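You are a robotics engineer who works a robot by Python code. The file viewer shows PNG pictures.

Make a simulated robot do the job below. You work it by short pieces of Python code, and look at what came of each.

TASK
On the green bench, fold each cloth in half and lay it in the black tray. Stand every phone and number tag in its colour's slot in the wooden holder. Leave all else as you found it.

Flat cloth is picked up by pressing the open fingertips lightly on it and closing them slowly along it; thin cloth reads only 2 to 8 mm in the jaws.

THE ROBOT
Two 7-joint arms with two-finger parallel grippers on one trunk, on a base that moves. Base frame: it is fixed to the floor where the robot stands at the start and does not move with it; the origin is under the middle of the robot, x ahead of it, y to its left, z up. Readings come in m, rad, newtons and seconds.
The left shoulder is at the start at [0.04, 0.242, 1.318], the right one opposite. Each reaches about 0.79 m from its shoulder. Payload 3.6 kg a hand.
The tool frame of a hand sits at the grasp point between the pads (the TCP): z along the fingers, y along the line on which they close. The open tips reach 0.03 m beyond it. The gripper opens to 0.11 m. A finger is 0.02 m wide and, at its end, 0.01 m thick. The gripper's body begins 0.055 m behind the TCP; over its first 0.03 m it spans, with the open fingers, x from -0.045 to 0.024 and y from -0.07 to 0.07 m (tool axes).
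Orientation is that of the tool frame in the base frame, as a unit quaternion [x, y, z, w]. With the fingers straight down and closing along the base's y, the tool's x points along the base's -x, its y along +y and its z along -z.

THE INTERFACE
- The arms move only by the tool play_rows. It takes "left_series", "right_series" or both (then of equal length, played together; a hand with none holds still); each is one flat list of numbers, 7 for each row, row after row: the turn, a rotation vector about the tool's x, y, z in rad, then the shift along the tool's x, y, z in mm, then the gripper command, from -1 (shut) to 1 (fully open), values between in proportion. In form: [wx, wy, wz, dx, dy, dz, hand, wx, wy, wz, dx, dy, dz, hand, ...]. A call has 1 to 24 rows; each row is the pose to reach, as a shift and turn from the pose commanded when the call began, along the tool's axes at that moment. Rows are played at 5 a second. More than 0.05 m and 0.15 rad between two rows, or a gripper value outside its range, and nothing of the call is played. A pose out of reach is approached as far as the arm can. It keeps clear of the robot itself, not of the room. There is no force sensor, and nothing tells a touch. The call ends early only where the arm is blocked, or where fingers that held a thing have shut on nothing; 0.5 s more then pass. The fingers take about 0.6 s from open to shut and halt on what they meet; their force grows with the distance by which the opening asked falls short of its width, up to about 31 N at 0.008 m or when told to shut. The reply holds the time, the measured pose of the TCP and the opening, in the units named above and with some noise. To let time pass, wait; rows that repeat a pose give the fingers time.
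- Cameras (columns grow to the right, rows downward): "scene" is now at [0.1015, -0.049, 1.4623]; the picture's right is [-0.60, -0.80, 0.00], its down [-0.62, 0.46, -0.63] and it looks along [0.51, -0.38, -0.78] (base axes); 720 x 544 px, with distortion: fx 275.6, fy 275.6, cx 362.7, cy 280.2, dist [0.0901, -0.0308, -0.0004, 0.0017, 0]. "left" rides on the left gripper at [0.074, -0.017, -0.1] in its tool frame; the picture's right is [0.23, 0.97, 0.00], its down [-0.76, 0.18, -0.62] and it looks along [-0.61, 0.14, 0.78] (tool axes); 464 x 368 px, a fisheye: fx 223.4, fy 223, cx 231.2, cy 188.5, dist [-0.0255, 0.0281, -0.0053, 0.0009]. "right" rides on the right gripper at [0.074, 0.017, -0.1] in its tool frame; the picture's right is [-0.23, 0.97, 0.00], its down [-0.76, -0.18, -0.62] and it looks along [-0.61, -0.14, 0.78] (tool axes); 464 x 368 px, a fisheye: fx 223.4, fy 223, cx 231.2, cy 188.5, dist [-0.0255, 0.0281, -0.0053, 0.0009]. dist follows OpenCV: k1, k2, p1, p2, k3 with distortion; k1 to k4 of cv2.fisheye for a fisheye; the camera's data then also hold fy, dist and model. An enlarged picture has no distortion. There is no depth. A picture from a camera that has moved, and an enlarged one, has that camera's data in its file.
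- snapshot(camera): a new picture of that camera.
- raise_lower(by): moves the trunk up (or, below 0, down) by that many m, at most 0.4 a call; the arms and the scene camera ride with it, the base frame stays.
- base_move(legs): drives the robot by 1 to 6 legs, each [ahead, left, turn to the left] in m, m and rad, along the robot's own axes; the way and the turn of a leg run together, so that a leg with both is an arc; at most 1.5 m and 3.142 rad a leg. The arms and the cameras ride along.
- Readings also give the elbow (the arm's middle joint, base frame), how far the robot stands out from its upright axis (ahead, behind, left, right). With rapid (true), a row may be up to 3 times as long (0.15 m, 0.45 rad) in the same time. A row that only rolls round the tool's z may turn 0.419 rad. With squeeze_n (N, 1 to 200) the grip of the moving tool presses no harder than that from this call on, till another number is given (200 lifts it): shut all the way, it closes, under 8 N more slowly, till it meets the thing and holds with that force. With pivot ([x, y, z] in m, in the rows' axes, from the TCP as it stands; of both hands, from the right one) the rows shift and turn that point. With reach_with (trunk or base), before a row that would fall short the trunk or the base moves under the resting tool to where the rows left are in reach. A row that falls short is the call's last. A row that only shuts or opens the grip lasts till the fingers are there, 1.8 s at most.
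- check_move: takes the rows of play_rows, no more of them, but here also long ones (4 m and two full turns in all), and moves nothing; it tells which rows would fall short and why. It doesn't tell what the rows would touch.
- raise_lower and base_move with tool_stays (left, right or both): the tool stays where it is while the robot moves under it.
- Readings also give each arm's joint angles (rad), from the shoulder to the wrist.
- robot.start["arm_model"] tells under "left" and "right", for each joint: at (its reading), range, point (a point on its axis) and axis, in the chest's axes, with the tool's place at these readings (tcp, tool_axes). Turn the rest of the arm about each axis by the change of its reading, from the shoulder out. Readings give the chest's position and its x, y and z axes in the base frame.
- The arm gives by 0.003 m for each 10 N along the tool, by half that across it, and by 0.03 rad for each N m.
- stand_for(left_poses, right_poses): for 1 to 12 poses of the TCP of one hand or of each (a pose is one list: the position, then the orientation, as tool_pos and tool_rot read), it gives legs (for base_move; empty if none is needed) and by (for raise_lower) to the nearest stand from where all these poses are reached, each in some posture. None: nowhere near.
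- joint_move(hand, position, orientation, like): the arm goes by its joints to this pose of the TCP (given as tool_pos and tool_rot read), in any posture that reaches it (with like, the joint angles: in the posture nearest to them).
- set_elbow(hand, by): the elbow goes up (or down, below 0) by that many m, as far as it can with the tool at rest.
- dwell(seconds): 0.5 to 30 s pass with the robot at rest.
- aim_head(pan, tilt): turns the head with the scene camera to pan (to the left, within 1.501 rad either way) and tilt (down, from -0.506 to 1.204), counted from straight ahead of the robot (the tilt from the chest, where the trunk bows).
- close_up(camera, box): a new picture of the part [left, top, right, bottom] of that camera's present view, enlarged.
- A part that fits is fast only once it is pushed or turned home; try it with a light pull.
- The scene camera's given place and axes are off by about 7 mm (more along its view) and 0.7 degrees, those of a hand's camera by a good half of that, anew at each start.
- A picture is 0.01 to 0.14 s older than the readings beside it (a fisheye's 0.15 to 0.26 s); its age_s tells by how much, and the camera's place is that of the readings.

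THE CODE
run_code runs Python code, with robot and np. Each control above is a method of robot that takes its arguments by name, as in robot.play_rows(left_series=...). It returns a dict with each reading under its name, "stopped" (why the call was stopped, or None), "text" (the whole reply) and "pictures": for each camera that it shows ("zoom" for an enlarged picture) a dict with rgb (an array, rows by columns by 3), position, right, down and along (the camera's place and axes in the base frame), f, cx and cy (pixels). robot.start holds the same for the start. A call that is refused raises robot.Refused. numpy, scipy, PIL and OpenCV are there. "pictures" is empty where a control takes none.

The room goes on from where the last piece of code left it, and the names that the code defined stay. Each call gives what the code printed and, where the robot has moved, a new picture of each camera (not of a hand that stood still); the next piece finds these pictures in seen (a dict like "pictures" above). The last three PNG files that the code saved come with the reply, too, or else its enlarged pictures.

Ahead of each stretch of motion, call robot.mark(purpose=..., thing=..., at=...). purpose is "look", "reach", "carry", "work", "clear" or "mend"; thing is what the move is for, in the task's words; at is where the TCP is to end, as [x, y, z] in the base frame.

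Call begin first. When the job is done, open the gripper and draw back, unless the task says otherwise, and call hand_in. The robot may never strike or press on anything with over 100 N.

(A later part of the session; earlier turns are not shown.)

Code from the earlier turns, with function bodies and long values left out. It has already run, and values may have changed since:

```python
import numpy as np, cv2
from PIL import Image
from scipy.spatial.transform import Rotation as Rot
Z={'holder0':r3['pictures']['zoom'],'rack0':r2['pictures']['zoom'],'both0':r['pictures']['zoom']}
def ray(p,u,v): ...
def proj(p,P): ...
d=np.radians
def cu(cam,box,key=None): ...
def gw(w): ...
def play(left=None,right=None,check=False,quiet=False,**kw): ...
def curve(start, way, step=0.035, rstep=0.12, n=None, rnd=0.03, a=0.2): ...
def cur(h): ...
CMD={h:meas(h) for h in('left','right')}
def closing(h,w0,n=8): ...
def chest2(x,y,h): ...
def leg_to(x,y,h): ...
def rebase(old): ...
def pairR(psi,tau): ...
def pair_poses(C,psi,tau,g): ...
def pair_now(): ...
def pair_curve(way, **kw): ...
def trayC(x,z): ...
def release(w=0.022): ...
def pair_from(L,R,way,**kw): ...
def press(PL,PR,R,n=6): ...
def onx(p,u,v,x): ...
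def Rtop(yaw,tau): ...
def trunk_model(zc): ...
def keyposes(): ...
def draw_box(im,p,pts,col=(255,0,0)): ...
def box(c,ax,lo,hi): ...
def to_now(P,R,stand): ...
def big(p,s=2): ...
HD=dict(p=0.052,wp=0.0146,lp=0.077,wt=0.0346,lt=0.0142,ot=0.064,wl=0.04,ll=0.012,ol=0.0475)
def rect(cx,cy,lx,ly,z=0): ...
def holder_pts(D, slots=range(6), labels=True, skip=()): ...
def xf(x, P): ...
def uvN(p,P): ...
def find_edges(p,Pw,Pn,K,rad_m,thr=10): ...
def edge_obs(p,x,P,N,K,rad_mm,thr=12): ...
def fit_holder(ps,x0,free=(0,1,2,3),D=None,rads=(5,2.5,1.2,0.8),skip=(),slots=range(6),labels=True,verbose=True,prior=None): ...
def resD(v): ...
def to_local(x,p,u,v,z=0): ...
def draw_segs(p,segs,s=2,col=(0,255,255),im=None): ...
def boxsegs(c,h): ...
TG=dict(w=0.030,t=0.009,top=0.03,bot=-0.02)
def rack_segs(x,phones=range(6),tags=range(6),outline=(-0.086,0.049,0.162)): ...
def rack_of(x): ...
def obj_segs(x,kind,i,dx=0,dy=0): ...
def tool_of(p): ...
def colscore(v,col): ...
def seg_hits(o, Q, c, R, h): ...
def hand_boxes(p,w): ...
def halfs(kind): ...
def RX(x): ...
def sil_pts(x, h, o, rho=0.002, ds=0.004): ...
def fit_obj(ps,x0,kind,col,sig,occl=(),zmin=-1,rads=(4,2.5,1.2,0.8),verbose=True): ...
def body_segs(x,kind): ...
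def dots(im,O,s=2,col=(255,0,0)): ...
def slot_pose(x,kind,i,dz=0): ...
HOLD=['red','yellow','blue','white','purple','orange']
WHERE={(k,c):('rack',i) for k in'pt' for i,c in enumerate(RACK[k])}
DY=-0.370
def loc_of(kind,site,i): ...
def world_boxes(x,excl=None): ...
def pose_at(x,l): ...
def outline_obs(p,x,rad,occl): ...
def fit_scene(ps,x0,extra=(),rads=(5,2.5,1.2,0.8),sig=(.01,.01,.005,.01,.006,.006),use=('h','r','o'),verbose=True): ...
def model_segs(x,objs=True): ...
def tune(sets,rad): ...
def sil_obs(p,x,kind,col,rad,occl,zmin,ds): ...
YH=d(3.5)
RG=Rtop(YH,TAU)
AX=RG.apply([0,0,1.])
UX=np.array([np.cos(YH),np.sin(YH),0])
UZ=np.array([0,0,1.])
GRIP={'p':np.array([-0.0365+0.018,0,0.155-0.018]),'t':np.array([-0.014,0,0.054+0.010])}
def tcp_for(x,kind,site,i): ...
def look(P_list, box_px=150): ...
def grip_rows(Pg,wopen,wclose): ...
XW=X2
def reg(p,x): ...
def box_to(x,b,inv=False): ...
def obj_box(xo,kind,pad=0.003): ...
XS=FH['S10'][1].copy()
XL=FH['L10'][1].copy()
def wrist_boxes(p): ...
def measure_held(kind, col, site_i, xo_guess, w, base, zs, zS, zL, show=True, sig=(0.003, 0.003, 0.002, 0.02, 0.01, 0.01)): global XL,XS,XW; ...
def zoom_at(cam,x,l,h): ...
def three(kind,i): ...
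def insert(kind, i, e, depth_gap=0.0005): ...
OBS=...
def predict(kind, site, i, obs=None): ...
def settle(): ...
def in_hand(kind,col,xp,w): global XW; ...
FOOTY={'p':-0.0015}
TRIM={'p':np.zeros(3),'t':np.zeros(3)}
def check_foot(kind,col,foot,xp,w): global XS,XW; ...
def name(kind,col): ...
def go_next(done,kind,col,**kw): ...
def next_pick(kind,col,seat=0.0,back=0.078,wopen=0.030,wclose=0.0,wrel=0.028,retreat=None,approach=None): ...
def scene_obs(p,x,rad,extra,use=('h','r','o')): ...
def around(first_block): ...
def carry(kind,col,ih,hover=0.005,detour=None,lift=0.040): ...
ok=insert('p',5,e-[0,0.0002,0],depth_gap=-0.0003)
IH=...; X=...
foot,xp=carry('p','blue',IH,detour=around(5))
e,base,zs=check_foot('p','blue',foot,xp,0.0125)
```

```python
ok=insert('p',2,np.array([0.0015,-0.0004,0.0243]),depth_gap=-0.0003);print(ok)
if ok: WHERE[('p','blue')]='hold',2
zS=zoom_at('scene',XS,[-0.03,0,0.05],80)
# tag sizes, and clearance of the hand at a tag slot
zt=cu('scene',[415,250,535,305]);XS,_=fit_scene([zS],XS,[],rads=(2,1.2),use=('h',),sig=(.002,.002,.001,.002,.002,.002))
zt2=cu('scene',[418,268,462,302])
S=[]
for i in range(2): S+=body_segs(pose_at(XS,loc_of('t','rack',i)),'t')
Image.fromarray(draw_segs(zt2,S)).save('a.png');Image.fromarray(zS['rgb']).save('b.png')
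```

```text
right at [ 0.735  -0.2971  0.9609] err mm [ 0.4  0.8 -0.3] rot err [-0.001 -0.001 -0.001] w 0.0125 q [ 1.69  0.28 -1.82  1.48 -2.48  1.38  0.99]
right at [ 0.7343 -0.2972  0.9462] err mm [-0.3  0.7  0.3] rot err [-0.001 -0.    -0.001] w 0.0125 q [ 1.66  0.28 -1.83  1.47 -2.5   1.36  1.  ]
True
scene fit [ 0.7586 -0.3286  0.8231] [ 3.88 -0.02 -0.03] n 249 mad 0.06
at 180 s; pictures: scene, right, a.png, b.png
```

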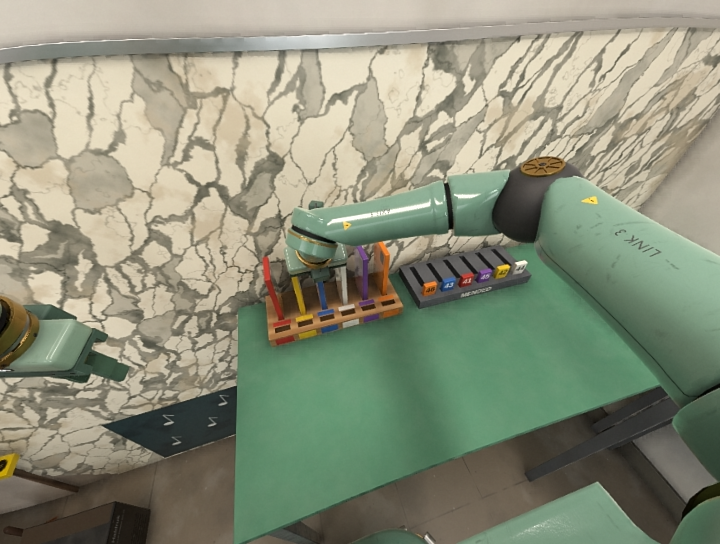

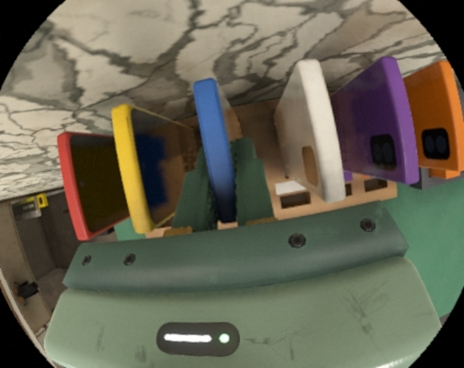

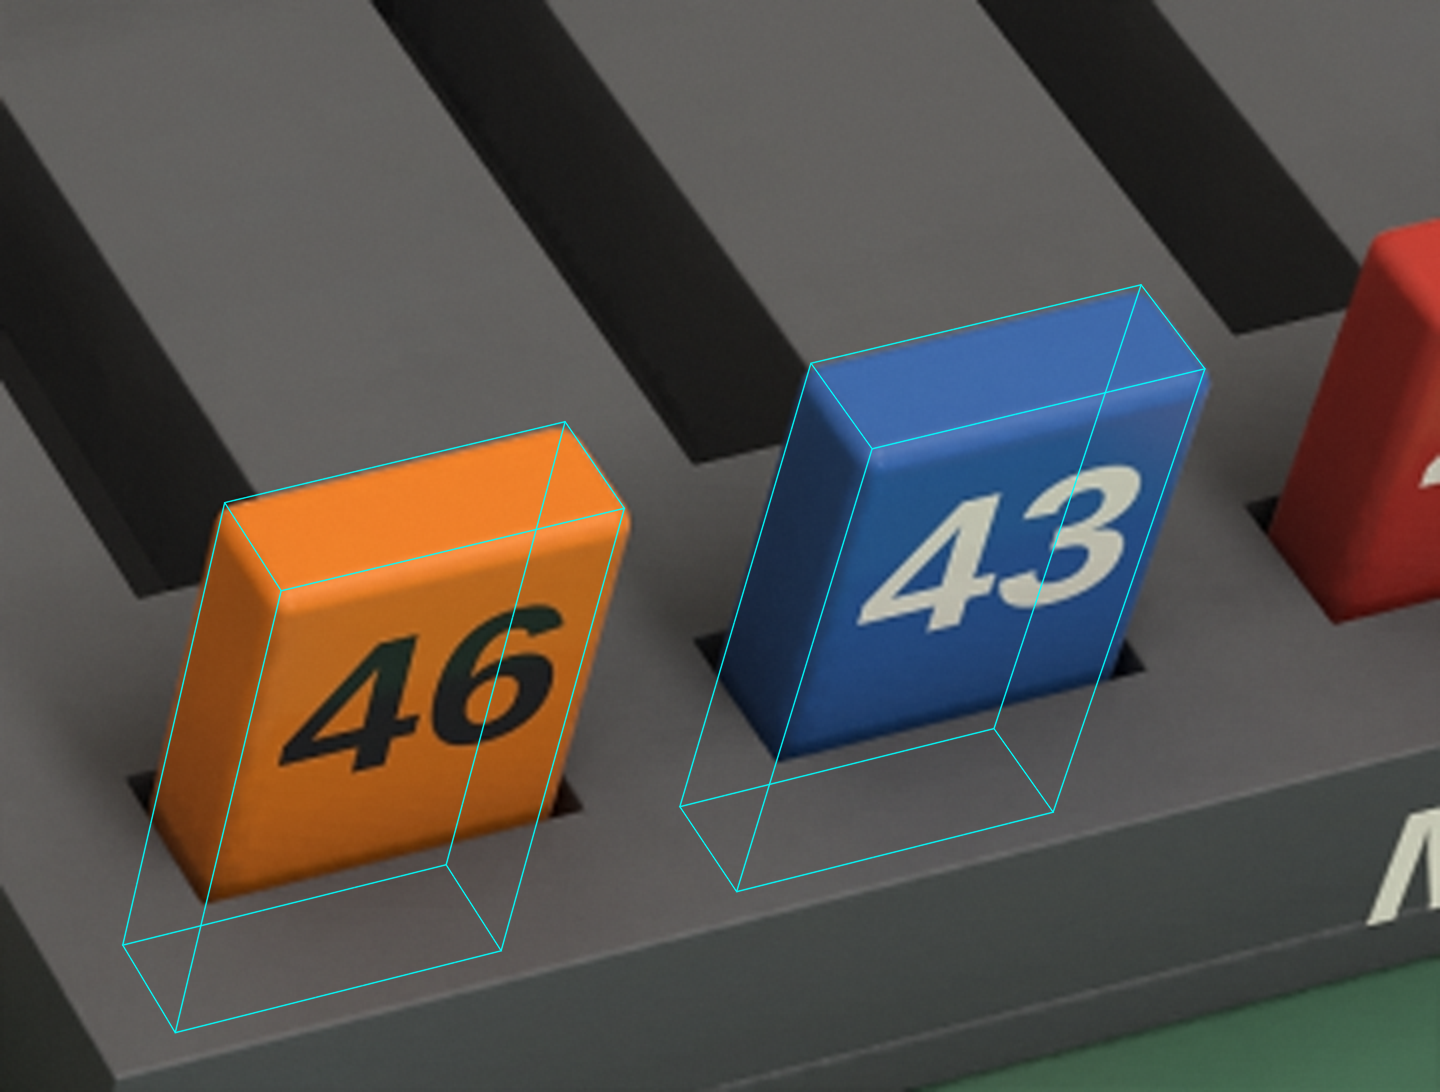

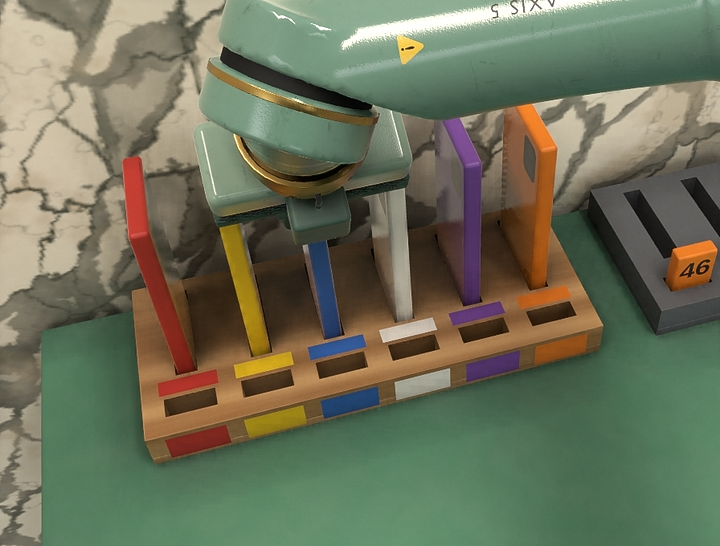

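```python
TG.update(w=0.032,t=0.012,top=0.033);GRIP['t']=np.array([-0.011,0,0.053+0.014]);FOFF=-0.0010
f=Z['fing'];Pf,Rf=tool_of(f)
for uv in((748,320),(700,317),(660,210),(790,460)):
    o,dd=ray(f,uv[0]/2,uv[1]/2);o=Rf.inv().apply(o-Pf);dd=Rf.inv().apply(dd);print(o+dd*(0.0095-o[0])/dd[0])
xp=predict('t','rack',0);Pg=tcp_for(xp,'t','rack',0);P0,R0=CMD['right'];A=P0-AX*0.075-UX*0.025;B=Pg-AX*0.035
rel=[(P0,R0,gw(0.023)),(P0,R0,gw(0.028))]
tr=rel+curve(rel[-1],[(A,RG,gw(0.03)),(B-AX*0.03,RG,gw(0.039)),(B,RG,gw(0.039))],step=0.032,rnd=0.02,a=0.25)
c=play(right=tr,check=True);print(len(tr),c,Pg)
if c.startswith('every'):
    robot.mark(purpose='clear',thing='blue phone',at=[float(v) for v in A]);r=play(right=tr[:7],quiet=True)
    robot.mark(purpose='reach',thing='orange number tag',at=[float(v) for v in Pg]);r=play(right=tr[7:]);settle()
    l=loc_of('t','rack',0)
    base,zs=look([xf(xp,l+[0.01,0,0.03]),xf(xp,l+[0.02,0.11,0.02]),xf(xp,l+[0.03,-0.11,0.02])],170)
    X,ob=fit_scene(zs,xp+[0,0,0,0,d(0.4),d(0.4)],hand_boxes(base,0.039),rads=(4,2,1.2))
    print('want',tcp_for(X,'t','rack',0),'planned',Pg,'cam tool',tool_of(base)[0]-CMD['right'][0])
    im=draw_segs(zs[0],body_segs(pose_at(X,l),'t')+model_segs(X))
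    for a in ob[0]: dots(im,a[1])
    Image.fromarray(im).save('a.png')
```

```text
[0.0095 0.0294 0.002 ]
[0.0095 0.0247 0.0045]
[0.0095 0.0234 0.0319]
[ 0.0095  0.0289 -0.0222]
19 every row is in reach [ 0.6975 -0.5666  0.877 ]
right at [ 0.6799 -0.5672  0.9077] err mm [-0.1  0.4  0.4] rot err [ 0.    -0.003  0.001] w 0.0382 q [ 1.66  1.07 -1.97  1.9  -2.54  1.03  0.88]
scene fit [ 0.7576 -0.3219  0.8311] [3.45 0.33 0.34] n 961 mad 0.17
want [ 0.6977 -0.5672  0.8771] planned [ 0.6975 -0.5666  0.877 ] cam tool [0.0001 0.001  0.0003]
at 186 s; pictures: scene, right, a.png
```

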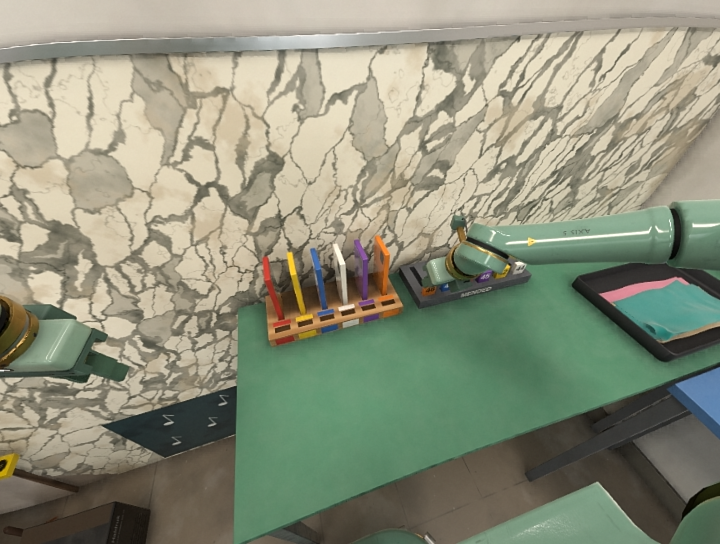

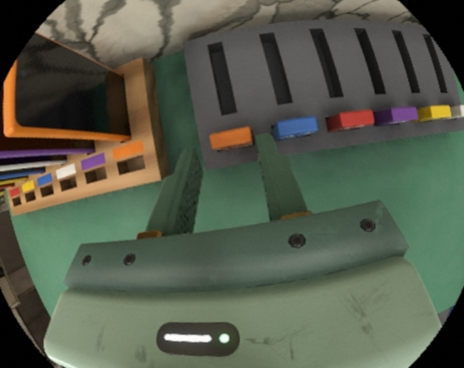

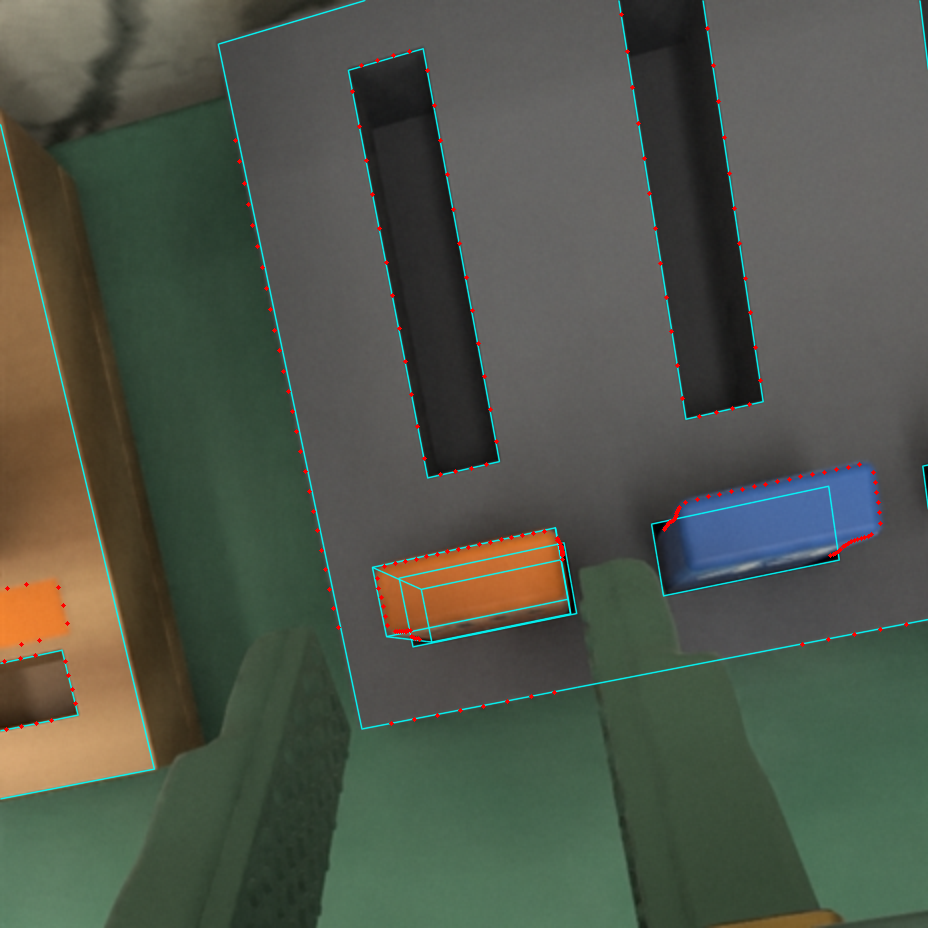

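```python
GRIP['t']=np.array([-0.011,0,0.053+0.010]);OBST=[(-0.567,X.copy())]
Pg=tcp_for(X,'t','rack',0)+[0,-0.0007,0]
tr=curve(cur('right'),[(Pg,RG,gw(0.039))],n=5,a=0.4)+[(Pg,RG,gw(0.033)),(Pg,RG,gw(0.026)),(Pg,RG,gw(0.026))]
robot.mark(purpose='reach',thing='orange number tag',at=[float(v) for v in Pg])
r=play(right=tr)
def in_hand_t(col,xp,w):
    i=WHERE[('t',col)][1];l=loc_of('t','rack',i);WHERE[('t',col)]=('hand',i)
    base,zs=look([xf(xp,l+[0.01,0,0.03]),xf(xp,l+[0.03,0.09,0.02]),xf(xp,l+[0.03,-0.09,0.02])],170)
    x,ob=fit_scene(zs,xp+[0,0,0,0,d(0.35),d(0.35)],hand_boxes(base,w)+[obj_box(pose_at(xp,l),'t')],rads=(4,2,1.2))
    P,R=tool_of(base);xo=pose_at(x,l);ih=R.inv().apply(xo[:3]-P);print('foot in tool',ih,'top',R.inv().apply(xf(xo,[0,0,0.053])-P))
    z=zoom_at('right',xo,[0,0,0.05],55);Z['tag_'+col]=z
    im=draw_segs(z,body_segs(xo,'t'));Image.fromarray(im[150:800]).save('a.png');return x,ih,base,zs
X,IH,base,zs=in_hand_t('orange',X,0.032)
```

```text
right at [ 0.6975 -0.5675  0.8728] err mm [-0.2  0.4 -0.3] rot err [-0.    -0.001  0.001] w 0.0312 q [ 1.57  1.   -1.95  1.77 -2.54  0.94  0.9 ]
scene fit [ 0.7572 -0.3216  0.8304] [3.45 0.44 0.34] n 717 mad 0.14
foot in tool [-0.023  -0.0017  0.06  ] top [ 0.0039 -0.0013  0.0143]
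at 188 s; pictures: scene, right, a.png
```

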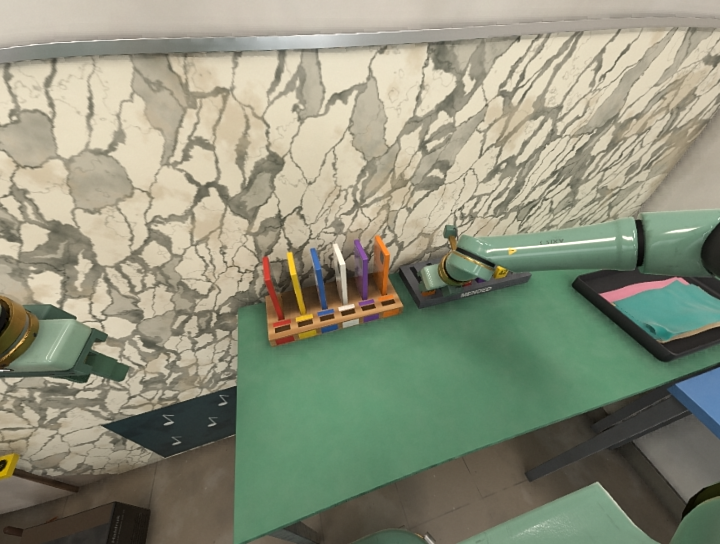

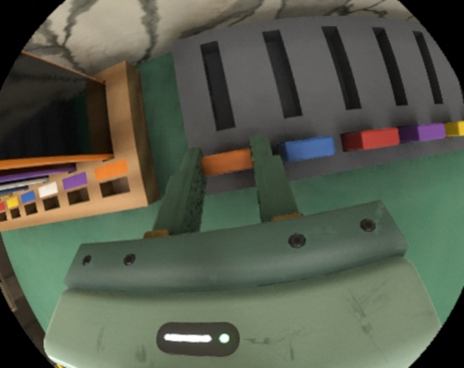

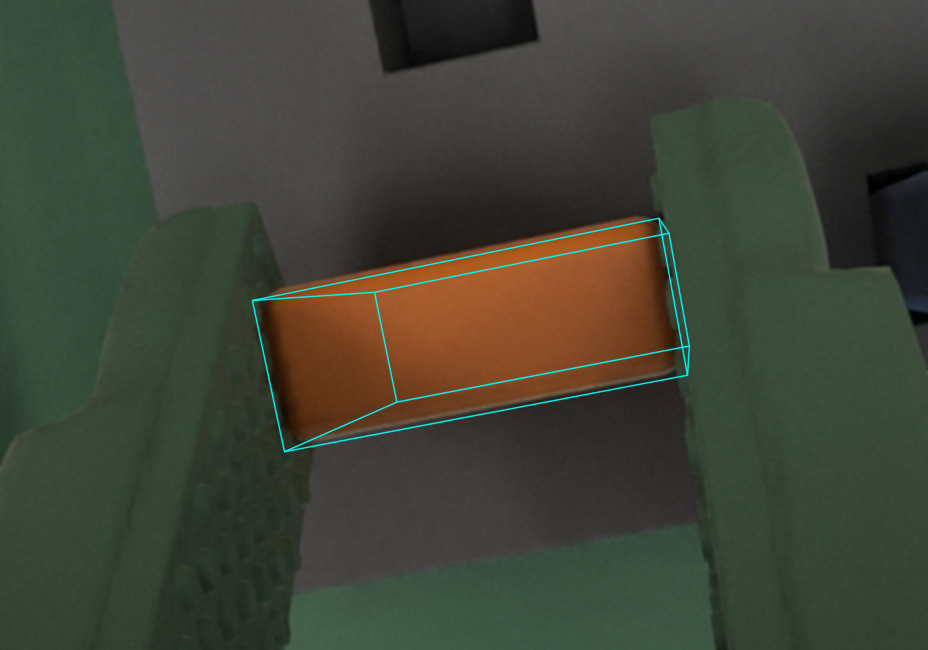

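```python
_outl=outline_obs
def outline_obs(p,x,rad,occl):
    global DY
    a=_outl(p,x,rad,occl);sv=DY
    try: DY=0.0;b=_outl(p,x,rad,occl)
    finally: DY=sv
    return tuple(np.concatenate([u,v]) for u,v in zip(a,b))
def over(h): return lambda Pg,Pp:[Pg+UZ*h,Pp+UZ*h]
def check_foot_t(col,foot,xp,w=0.032):
    global XW,XS,XL
    j=HOLD.index(col);l=loc_of('t','hold',j)
    base,zs=look([xf(xp,l+[0,0,0.04]),xf(xp,l+[0,-0.075,0.02]),xf(xp,l+[0,0.075,0.02])],150)
    hb=hand_boxes(base,w);xg=np.r_[l+[0,0,0.025],0,0,0]
    XW,ob=fit_scene(zs,xp+[0,0,0,0,d(0.42),d(0.42)],hb+[box_to(xp,obj_box(xg,'t',0.003))],rads=(4,2,1.2),use=('h','r'),sig=(.01,.01,.002,.005,.003,.003))
    P,R=tool_of(reg(base,XW));e=P+R.apply(foot)-l
    Rr=R*RG.inv()*Rot.from_euler('z',YH);print('foot off seat mm',np.round(e*1000,2),'hand yaw/pitch/roll vs holder',np.round(Rr.as_euler('ZYX',degrees=True),2))
    xo=np.r_[l+e,0,0,0];ex=[box_to(XW,b,True) for b in hb+wrist_boxes(base)]+[obj_box(xo,'t',0.004)]
    zL=zoom_at('left',XL,[-0.05,l[1]*0.5,0.0],70)
    XL,_=fit_scene([zL],XL,[box_to(XL,b) for b in ex],rads=(2.5,1.2),use=('h',),sig=(.002,.002,.001,.002,.002,.002))
    cen=[l[0],l[1],0.012];views=[(zoom_at('right',XW,[l[0],l[1],0.04],65),XW),(zoom_at('left',XL,cen,20),XL),(zoom_at('scene',XS,cen,20),XS)]
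    ims=[]
    for k,(p,x) in enumerate(views):
        q=reg(p,x);im=big(p,2).copy();h=halfs('t')
        if k==0:
            im=draw_segs(q,rect(xo[0],xo[1],2*h[0],2*h[1],xo[2]+0.053),im=im)
            for o_ in ob:pass
            im=draw_segs(q,[s for jj in(j-1,j,j+1) if 0<=jj<6 for s in rect(l[0],(2.5-jj)*HD['p'],HD['lt'],HD['wt'])+rect(-HD['ol'],(2.5-jj)*HD['p'],HD['ll'],HD['wl'])]+rect(-0.0181,0,0.1352,0.3228),col=(255,0,255),im=im)
            ims.append(im[464-260:464+260]);continue
        for zz,dims,cc,c_ in((xo[2],(2*h[0],2*h[1]),(0,255,255),xo),(0,(HD['lt'],HD['wt']),(255,0,255),l)):
            for s_ in rect(c_[0],c_[1],*dims,zz):
                u=(proj(q,s_[0])+0.5)*2-0.5;cv2.circle(im,tuple(int(round(v)) for v in u),2,cc,-1)
        cy,cx=im.shape[0]//2,im.shape[1]//2;ims.append(im[cy-230:cy+230,cx-232:cx+232])
    Image.fromarray(np.vstack([ims[0],np.hstack(ims[1:])])).save('a.png');return e,base,zs
IHADJ=np.array([0.00035,0,0.0002]);FOOTY['t']=-0.0015;TRIM['t']=np.array([-0.0003,-0.0005,0])
foot,xp=carry('t','orange',IH+IHADJ,detour=over(0.040),lift=0.036)
e,base,zs=check_foot_t('orange',foot,xp)
```

```text
9 every row is in reach [ 0.69   -0.4575  0.8735]
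right at [ 0.69   -0.457   0.8983] err mm [ 0.   0.5 -0.2] rot err [-0.     0.002  0.001] w 0.0312 q [ 1.61  0.76 -1.92  1.84 -2.65  1.2   1.06]
scene fit [ 0.7564 -0.3221  0.8307] [3.45 0.43 0.51] n 283 mad 0.13
foot off seat mm [-0.07  0.92 25.25] hand yaw/pitch/roll vs holder [ 0.21 -0.4  -0.53]
Traceback (most recent call last):
  File "code82", line 37, in <module>
    e,base,zs=check_foot_t('orange',foot,xp)
              ~~~~~~~~~~~~^^^^^^^^^^^^^^^^^^
  File "code82", line 19, in check_foot_t
    zL=zoom_at('left',XL,[-0.05,l[1]*0.5,0.0],70)
  File "code63", line 4, in zoom_at
    p=robot.snapshot(camera=cam)['pictures'][cam];u,v=proj(p,xf(x,np.array(l)));return cu(cam,[u-h,v-h,u+h,v+h])
                                                                                       ~~^^^^^^^^^^^^^^^^^^^^^^^
  File "code10", line 4, in cu
    a=robot.close_up(camera=cam,box=[int(b) for b in box]);p=a['pictures']['zoom']
Refused: -18 is not a number from 0 to 464
at 191 s; pictures: scene, right, 396_zoom.png, 397_zoom.png, 398_zoom.png
```

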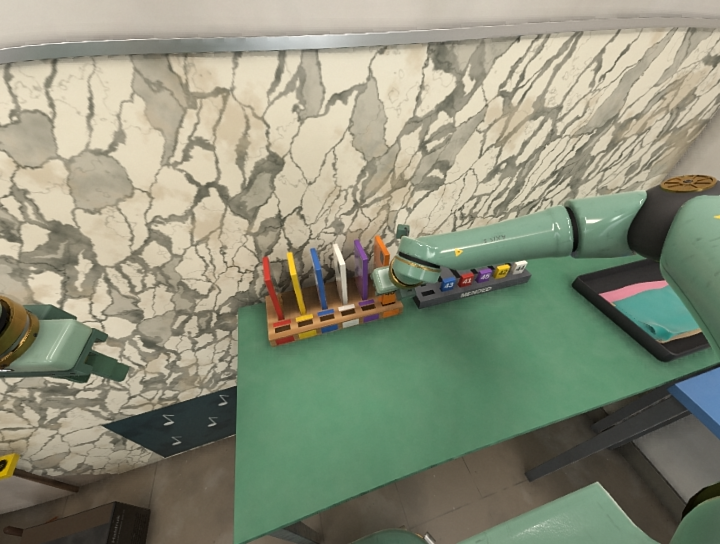

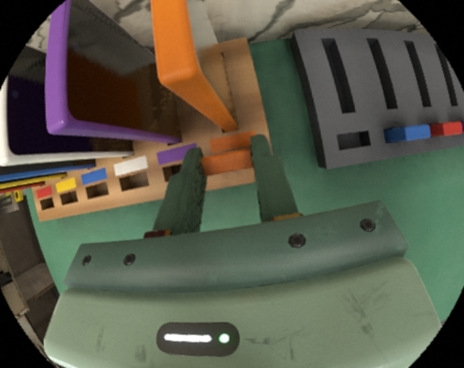

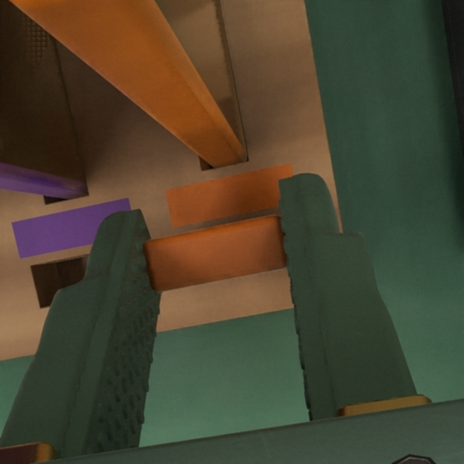

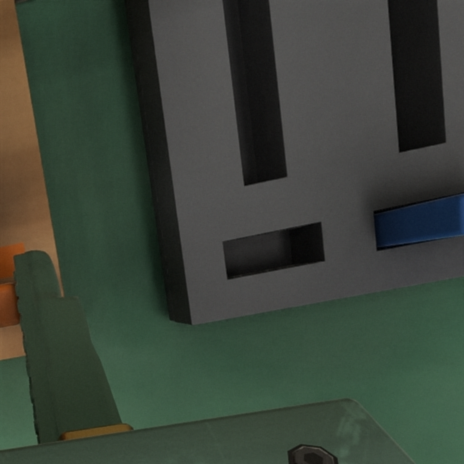

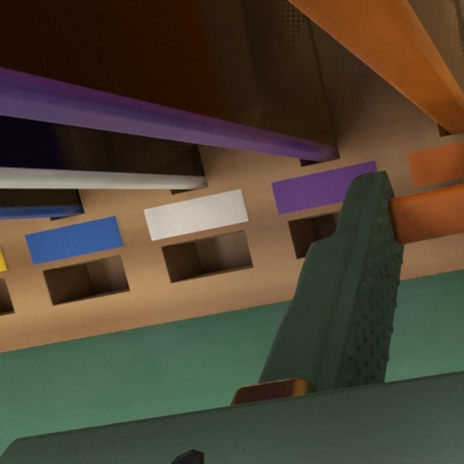

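```python
def zoom_at(cam,x,l,h):
    p=robot.snapshot(camera=cam)['pictures'][cam];u,v=proj(p,xf(x,np.array(l)));H,W=p['rgb'].shape[:2]
    u=np.clip(u,h,W-h);v=np.clip(v,h,H-h);return cu(cam,[u-h,v-h,u+h,v+h])
e,base,zs=check_foot_t('orange',foot,xp)
```

```text
scene fit [ 0.7564 -0.3221  0.8307] [3.44 0.43 0.51] n 283 mad 0.13
foot off seat mm [-0.07  0.92 25.25] hand yaw/pitch/roll vs holder [ 0.21 -0.4  -0.53]
scene fit [ 0.7507 -0.3297  0.8316] [ 3.34  0.6  -0.25] n 240 mad 0.52
at 191 s; pictures: a.png
```

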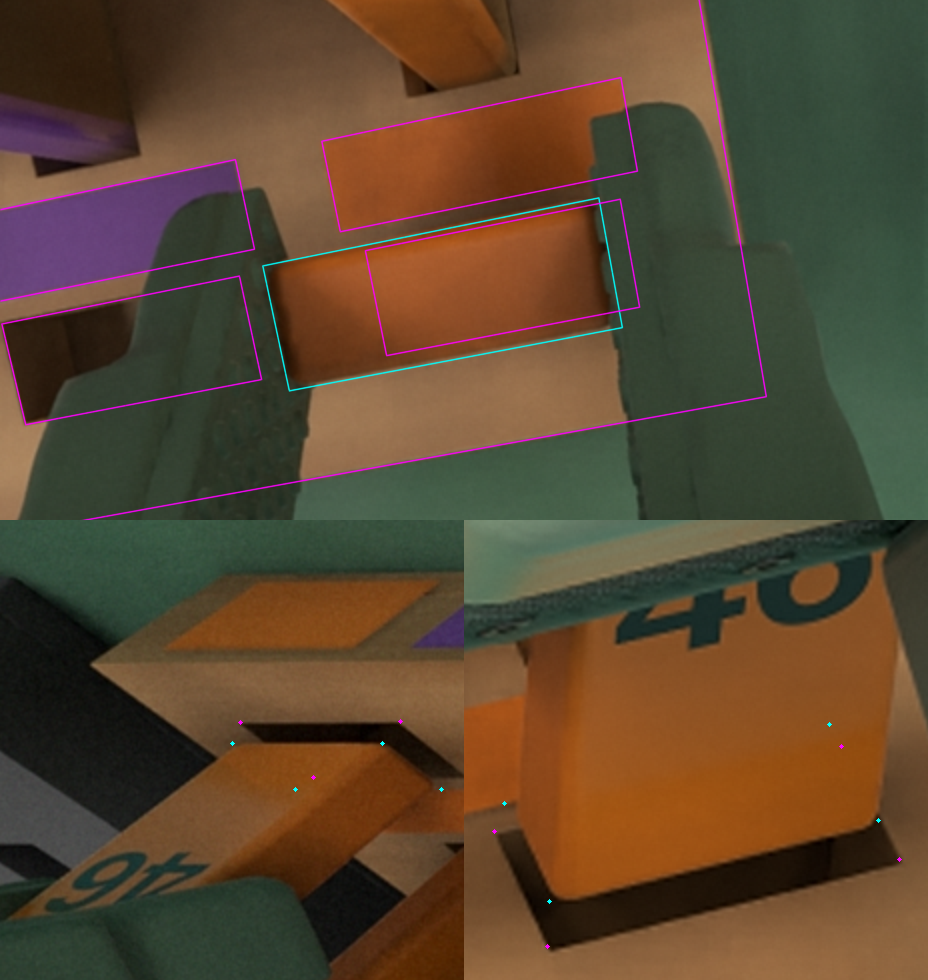

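```python
OBST=[(-0.567,X.copy()),(-0.457,XW.copy())]
FOFF=-0.0019;TRIM['t']=np.array([-0.0002,-0.0012,0])
def tag_step(done,e,nxt):
    j=HOLD.index(done);ok=insert('t',j,e,depth_gap=0.0);print(ok)
    if not ok: return None
    WHERE[('t',done)]=('hold',j)
    if nxt is None: return True
    xp=go_next(name('t',done),'t',nxt,back=0.042,wopen=0.039,wclose=0.026,wrel=0.039)
    if xp is None: return None
    return in_hand_t(nxt,xp,0.032)
out=tag_step('orange',e-[0,0.0003,0],'blue')
if out: X,IH,base,zs=out
```

```text
right at [ 0.6902 -0.457   0.888 ] err mm [ 0.1  1.1 -0.2] rot err [-0.     0.002  0.001] w 0.0312 q [ 1.6   0.75 -1.95  1.82 -2.66  1.17  1.09]
right at [ 0.6905 -0.4572  0.8737] err mm [0.4 0.9 0.5] rot err [-0.     0.002  0.001] w 0.0312 q [ 1.57  0.74 -1.95  1.8  -2.68  1.15  1.1 ]
True
right at [ 0.701  -0.6193  0.8734] err mm [-0.2  0.2  0.4] rot err [-0.     0.002  0.001] w 0.0312 q [ 1.6   1.09 -2.    1.71 -2.41  0.83  0.77]
scene fit [ 0.7583 -0.323   0.832 ] [3.44 0.57 0.4 ] n 706 mad 0.15
foot in tool [-0.0222 -0.0002  0.0597] top [0.0047 0.0002 0.014 ]
at 197 s; pictures: scene, right, a.png
```

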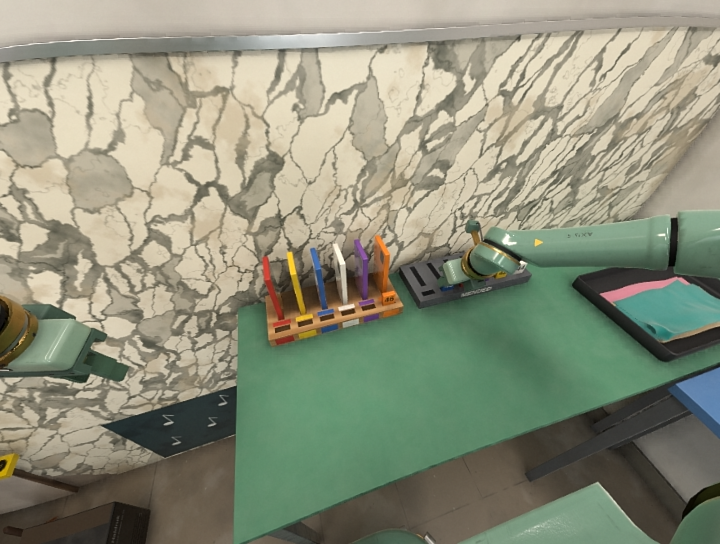

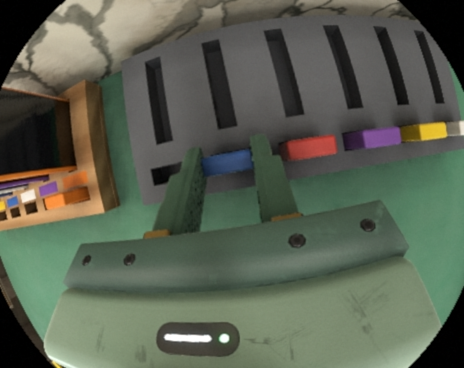

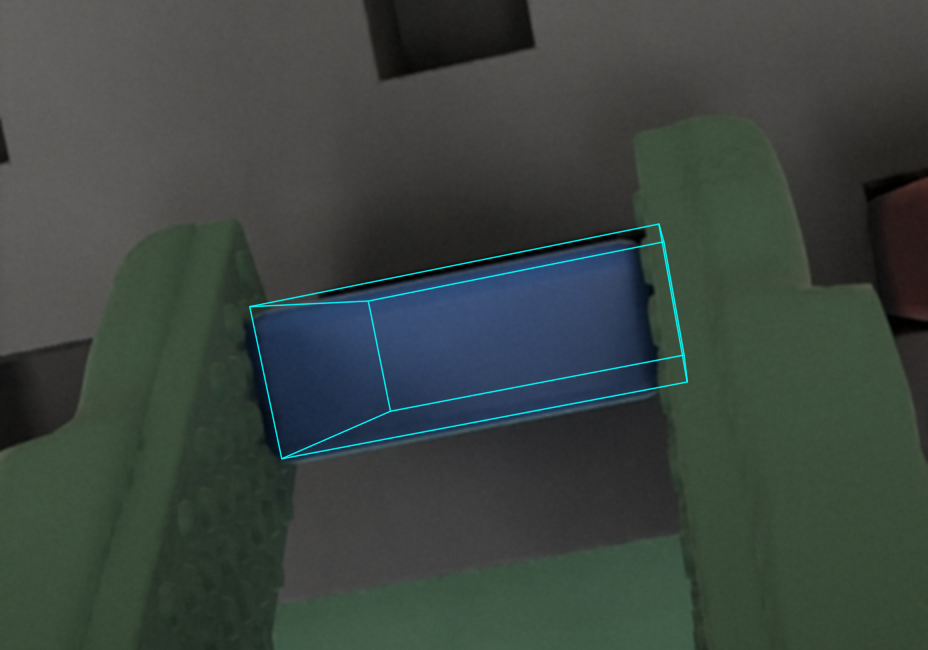

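```python
FOOTY['t']=-0.0012
foot,xp=carry('t','blue',IH+np.array([-0.0004,0,-0.0002]),detour=over(0.067),lift=0.05)
e,base,zs=check_foot_t('blue',foot,xp)
```

```text
19 every row is in reach [ 0.6792 -0.3018  0.8726]
right at [ 0.6793 -0.3009  0.897 ] err mm [ 0.1  0.9 -0.6] rot err [-0.001 -0.001  0.003] w 0.0312 q [ 1.61  0.31 -1.92  1.66 -2.65  1.38  1.22]
scene fit [ 0.7547 -0.3217  0.8294] [3.4  0.44 0.47] n 247 mad 0.07
foot off seat mm [ 0.26  0.38 24.61] hand yaw/pitch/roll vs holder [ 0.23 -0.43 -0.64]
scene fit [ 0.751  -0.3299  0.8315] [ 3.4   0.63 -0.29] n 125 mad 0.27
at 202 s; pictures: scene, right, a.png
```

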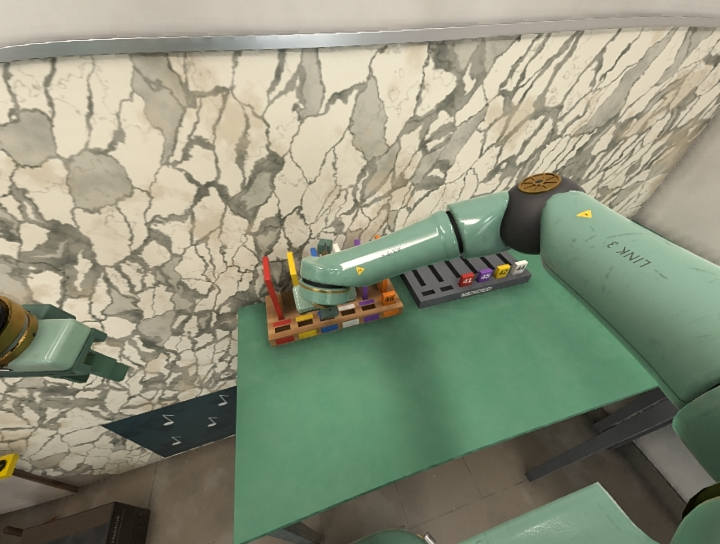

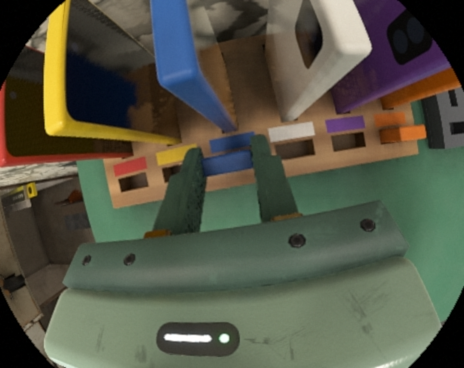

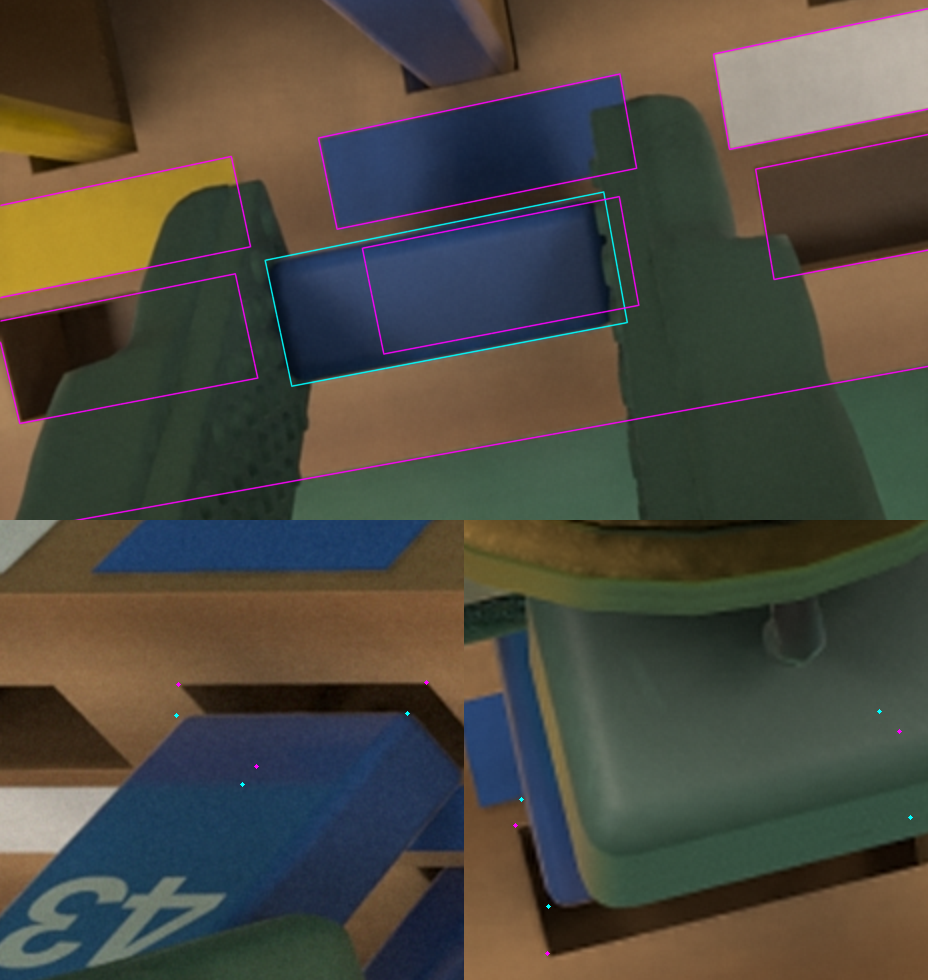

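```python
FOFF=-0.0027
out=tag_step('blue',e-[0.0003,0,0],'red')
if out: X,IH,base,zs=out
```

```text
right at [ 0.6791 -0.3017  0.8875] err mm [-0.2  0.5 -0.5] rot err [-0.002 -0.001  0.001] w 0.0312 q [ 1.59  0.31 -1.93  1.64 -2.67  1.36  1.23]
right at [ 0.6792 -0.3006  0.8731] err mm [-0.1  1.6  0.1] rot err [-0.002 -0.001  0.001] w 0.0312 q [ 1.56  0.3  -1.94  1.61 -2.69  1.34  1.24]
True
right at [ 0.7048 -0.6712  0.8725] err mm [-0.1  1.1 -0.4] rot err [-0.002 -0.001  0.001] w 0.0312 q [ 1.63  1.15 -2.05  1.61 -2.24  0.71  0.61]
scene fit [ 0.7579 -0.3217  0.8315] [3.48 0.46 0.33] n 630 mad 0.15
foot in tool [-0.0224 -0.0017  0.0595] top [ 0.0045 -0.0013  0.0139]
at 210 s; pictures: scene, right, a.png
```

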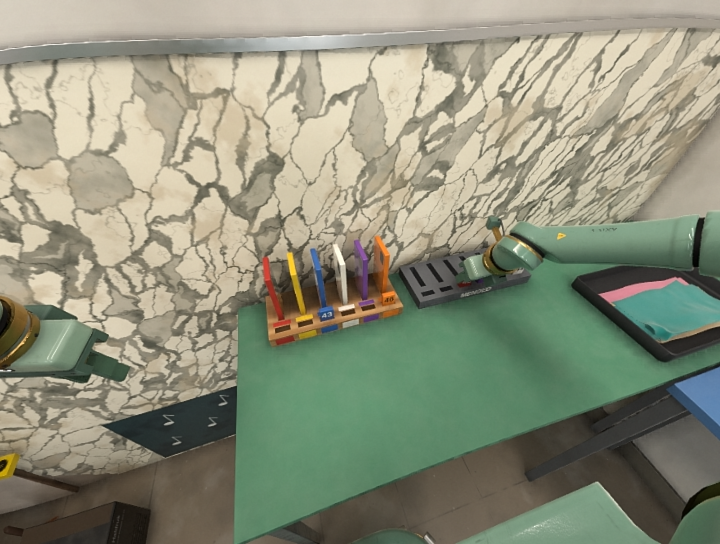

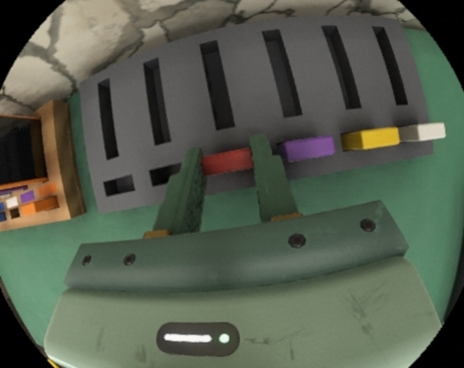

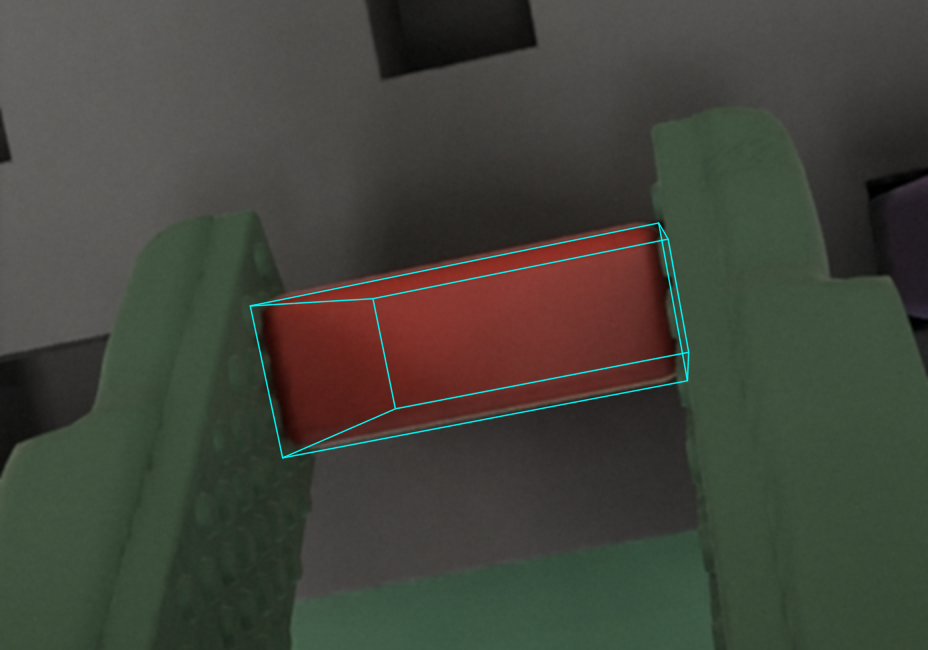

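```python
TRIM['t']=np.array([-0.0003,-0.0015,0])
foot,xp=carry('t','red',IH+IHADJ*0.5,detour=over(0.067),lift=0.05)
e,base,zs=check_foot_t('red',foot,xp)
```

```text
22 every row is in reach [ 0.6713 -0.1982  0.8724]
right at [ 0.6711 -0.1975  0.8966] err mm [-0.2  0.7 -0.8] rot err [ 0.005 -0.001 -0.002] w 0.0312 q [ 1.58 -0.   -1.91  1.38 -2.59  1.4   1.23]
scene fit [ 0.7537 -0.3215  0.829 ] [3.45 0.41 0.47] n 165 mad 0.08
foot off seat mm [ 0.16  0.58 23.94] hand yaw/pitch/roll vs holder [ 0.09 -0.55 -0.31]
scene fit [ 0.7506 -0.3299  0.8315] [ 3.37  0.63 -0.26] n 22 mad 0.10
at 215 s; pictures: scene, right, a.png
```

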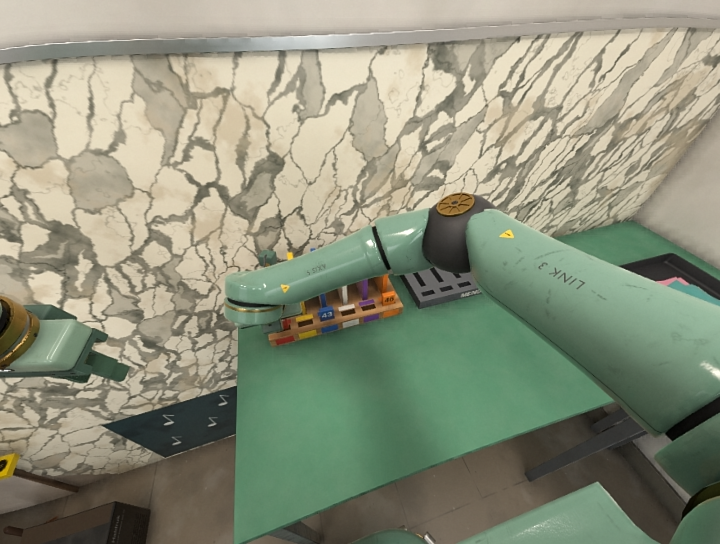

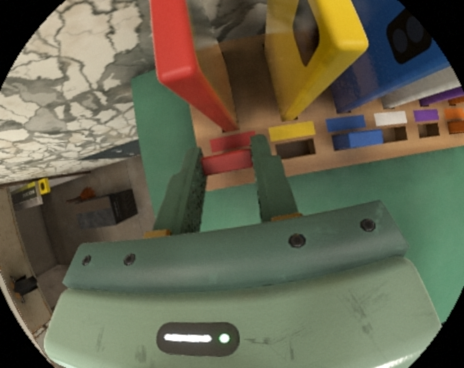

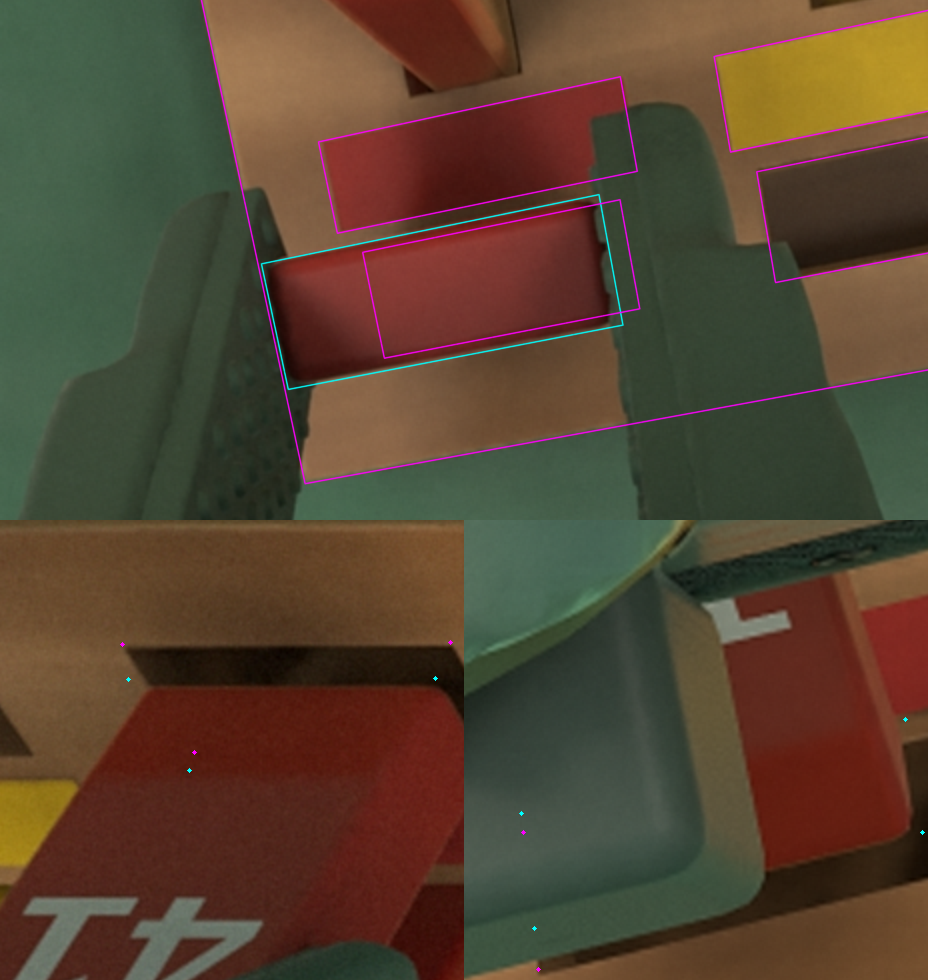

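```python
FOFF=-0.0024
out=tag_step('red',np.array([0.0003,0.0012,0.024]),'purple')
if out: X,IH,base,zs=out
```

```text
right at [ 0.6714 -0.1983  0.8878] err mm [ 0.4  1.1 -0.6] rot err [ 0.003 -0.003 -0.002] w 0.0312 q [ 1.57 -0.01 -1.92  1.36 -2.6   1.39  1.24]
right at [ 0.6715 -0.1986  0.8728] err mm [ 0.5  0.8 -0.6] rot err [ 0.003 -0.001 -0.002] w 0.0312 q [ 1.53 -0.02 -1.93  1.33 -2.61  1.37  1.24]
True
right at [ 0.7081 -0.7236  0.8725] err mm [-0.4  0.4 -0.4] rot err [-0.002  0.003  0.   ] w 0.0312 q [ 1.72  1.18 -2.17  1.49 -1.97  0.6   0.38]
scene fit [ 0.7587 -0.3219  0.8312] [3.45 0.42 0.29] n 567 mad 0.13
foot in tool [-0.0221 -0.0019  0.0599] top [ 0.0045 -0.0015  0.0141]
at 224 s; pictures: scene, right, a.png
```

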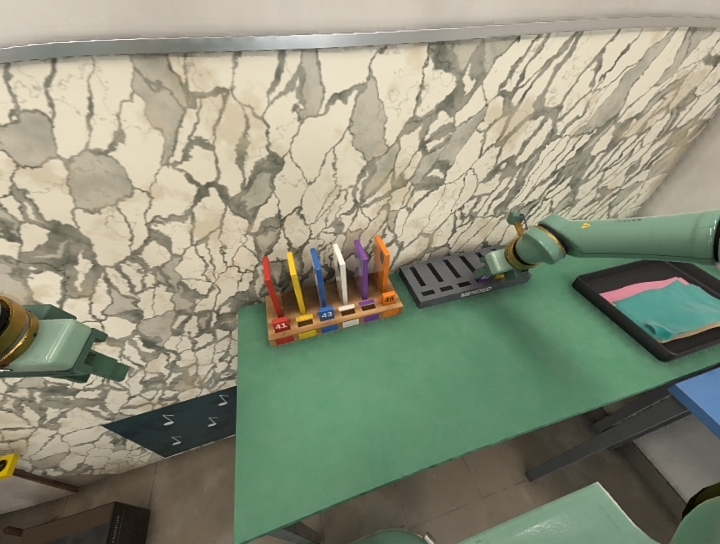

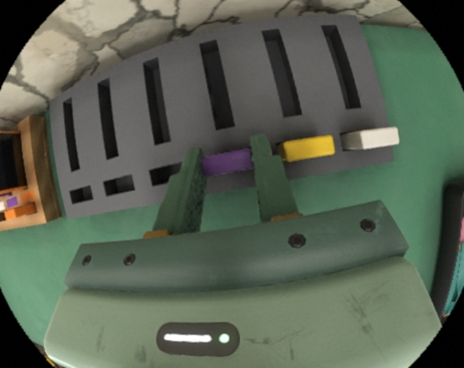

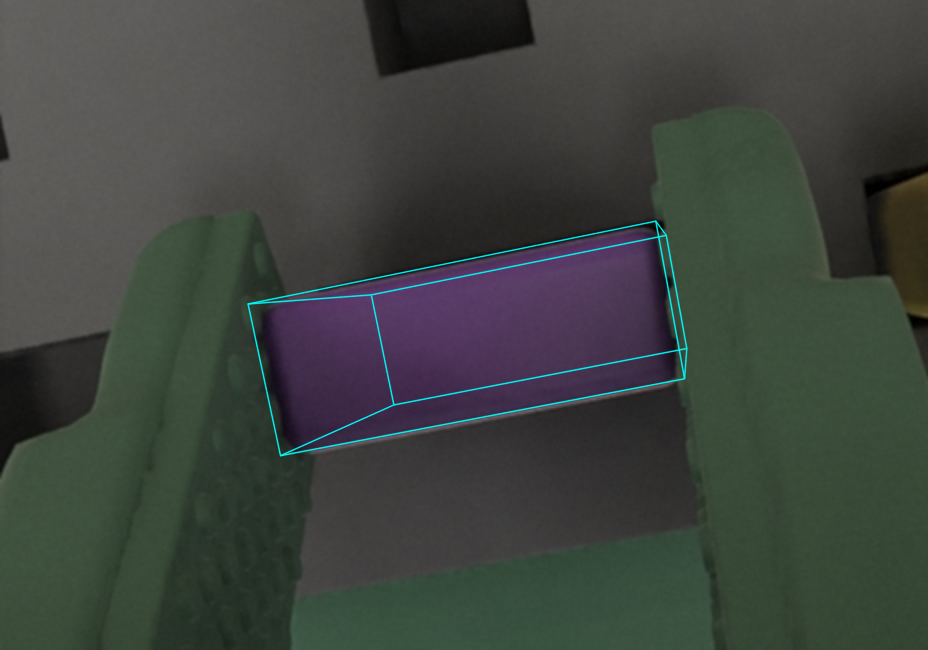

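```python
FOOTY['t']=-0.0015
foot,xp=carry('t','purple',IH-IHADJ*0.5,detour=over(0.067),lift=0.05)
e,base,zs=check_foot_t('purple',foot,xp)
```

```text
19 every row is in reach [ 0.6862 -0.4064  0.8729]
right at [ 0.6864 -0.4061  0.8976] err mm [ 0.2  0.3 -0.3] rot err [ 0.005 -0.001 -0.002] w 0.0312 q [ 1.7   0.6  -2.04  1.82 -2.62  1.2   1.23]
scene fit [ 0.7556 -0.3217  0.83  ] [3.47 0.44 0.46] n 204 mad 0.07
foot off seat mm [ 0.39 -0.39 25.01] hand yaw/pitch/roll vs holder [ 0.1  -0.54 -0.26]
scene fit [ 0.7491 -0.3295  0.8318] [ 3.15  0.66 -0.12] n 123 mad 0.51
at 228 s; pictures: scene, right, a.png
```

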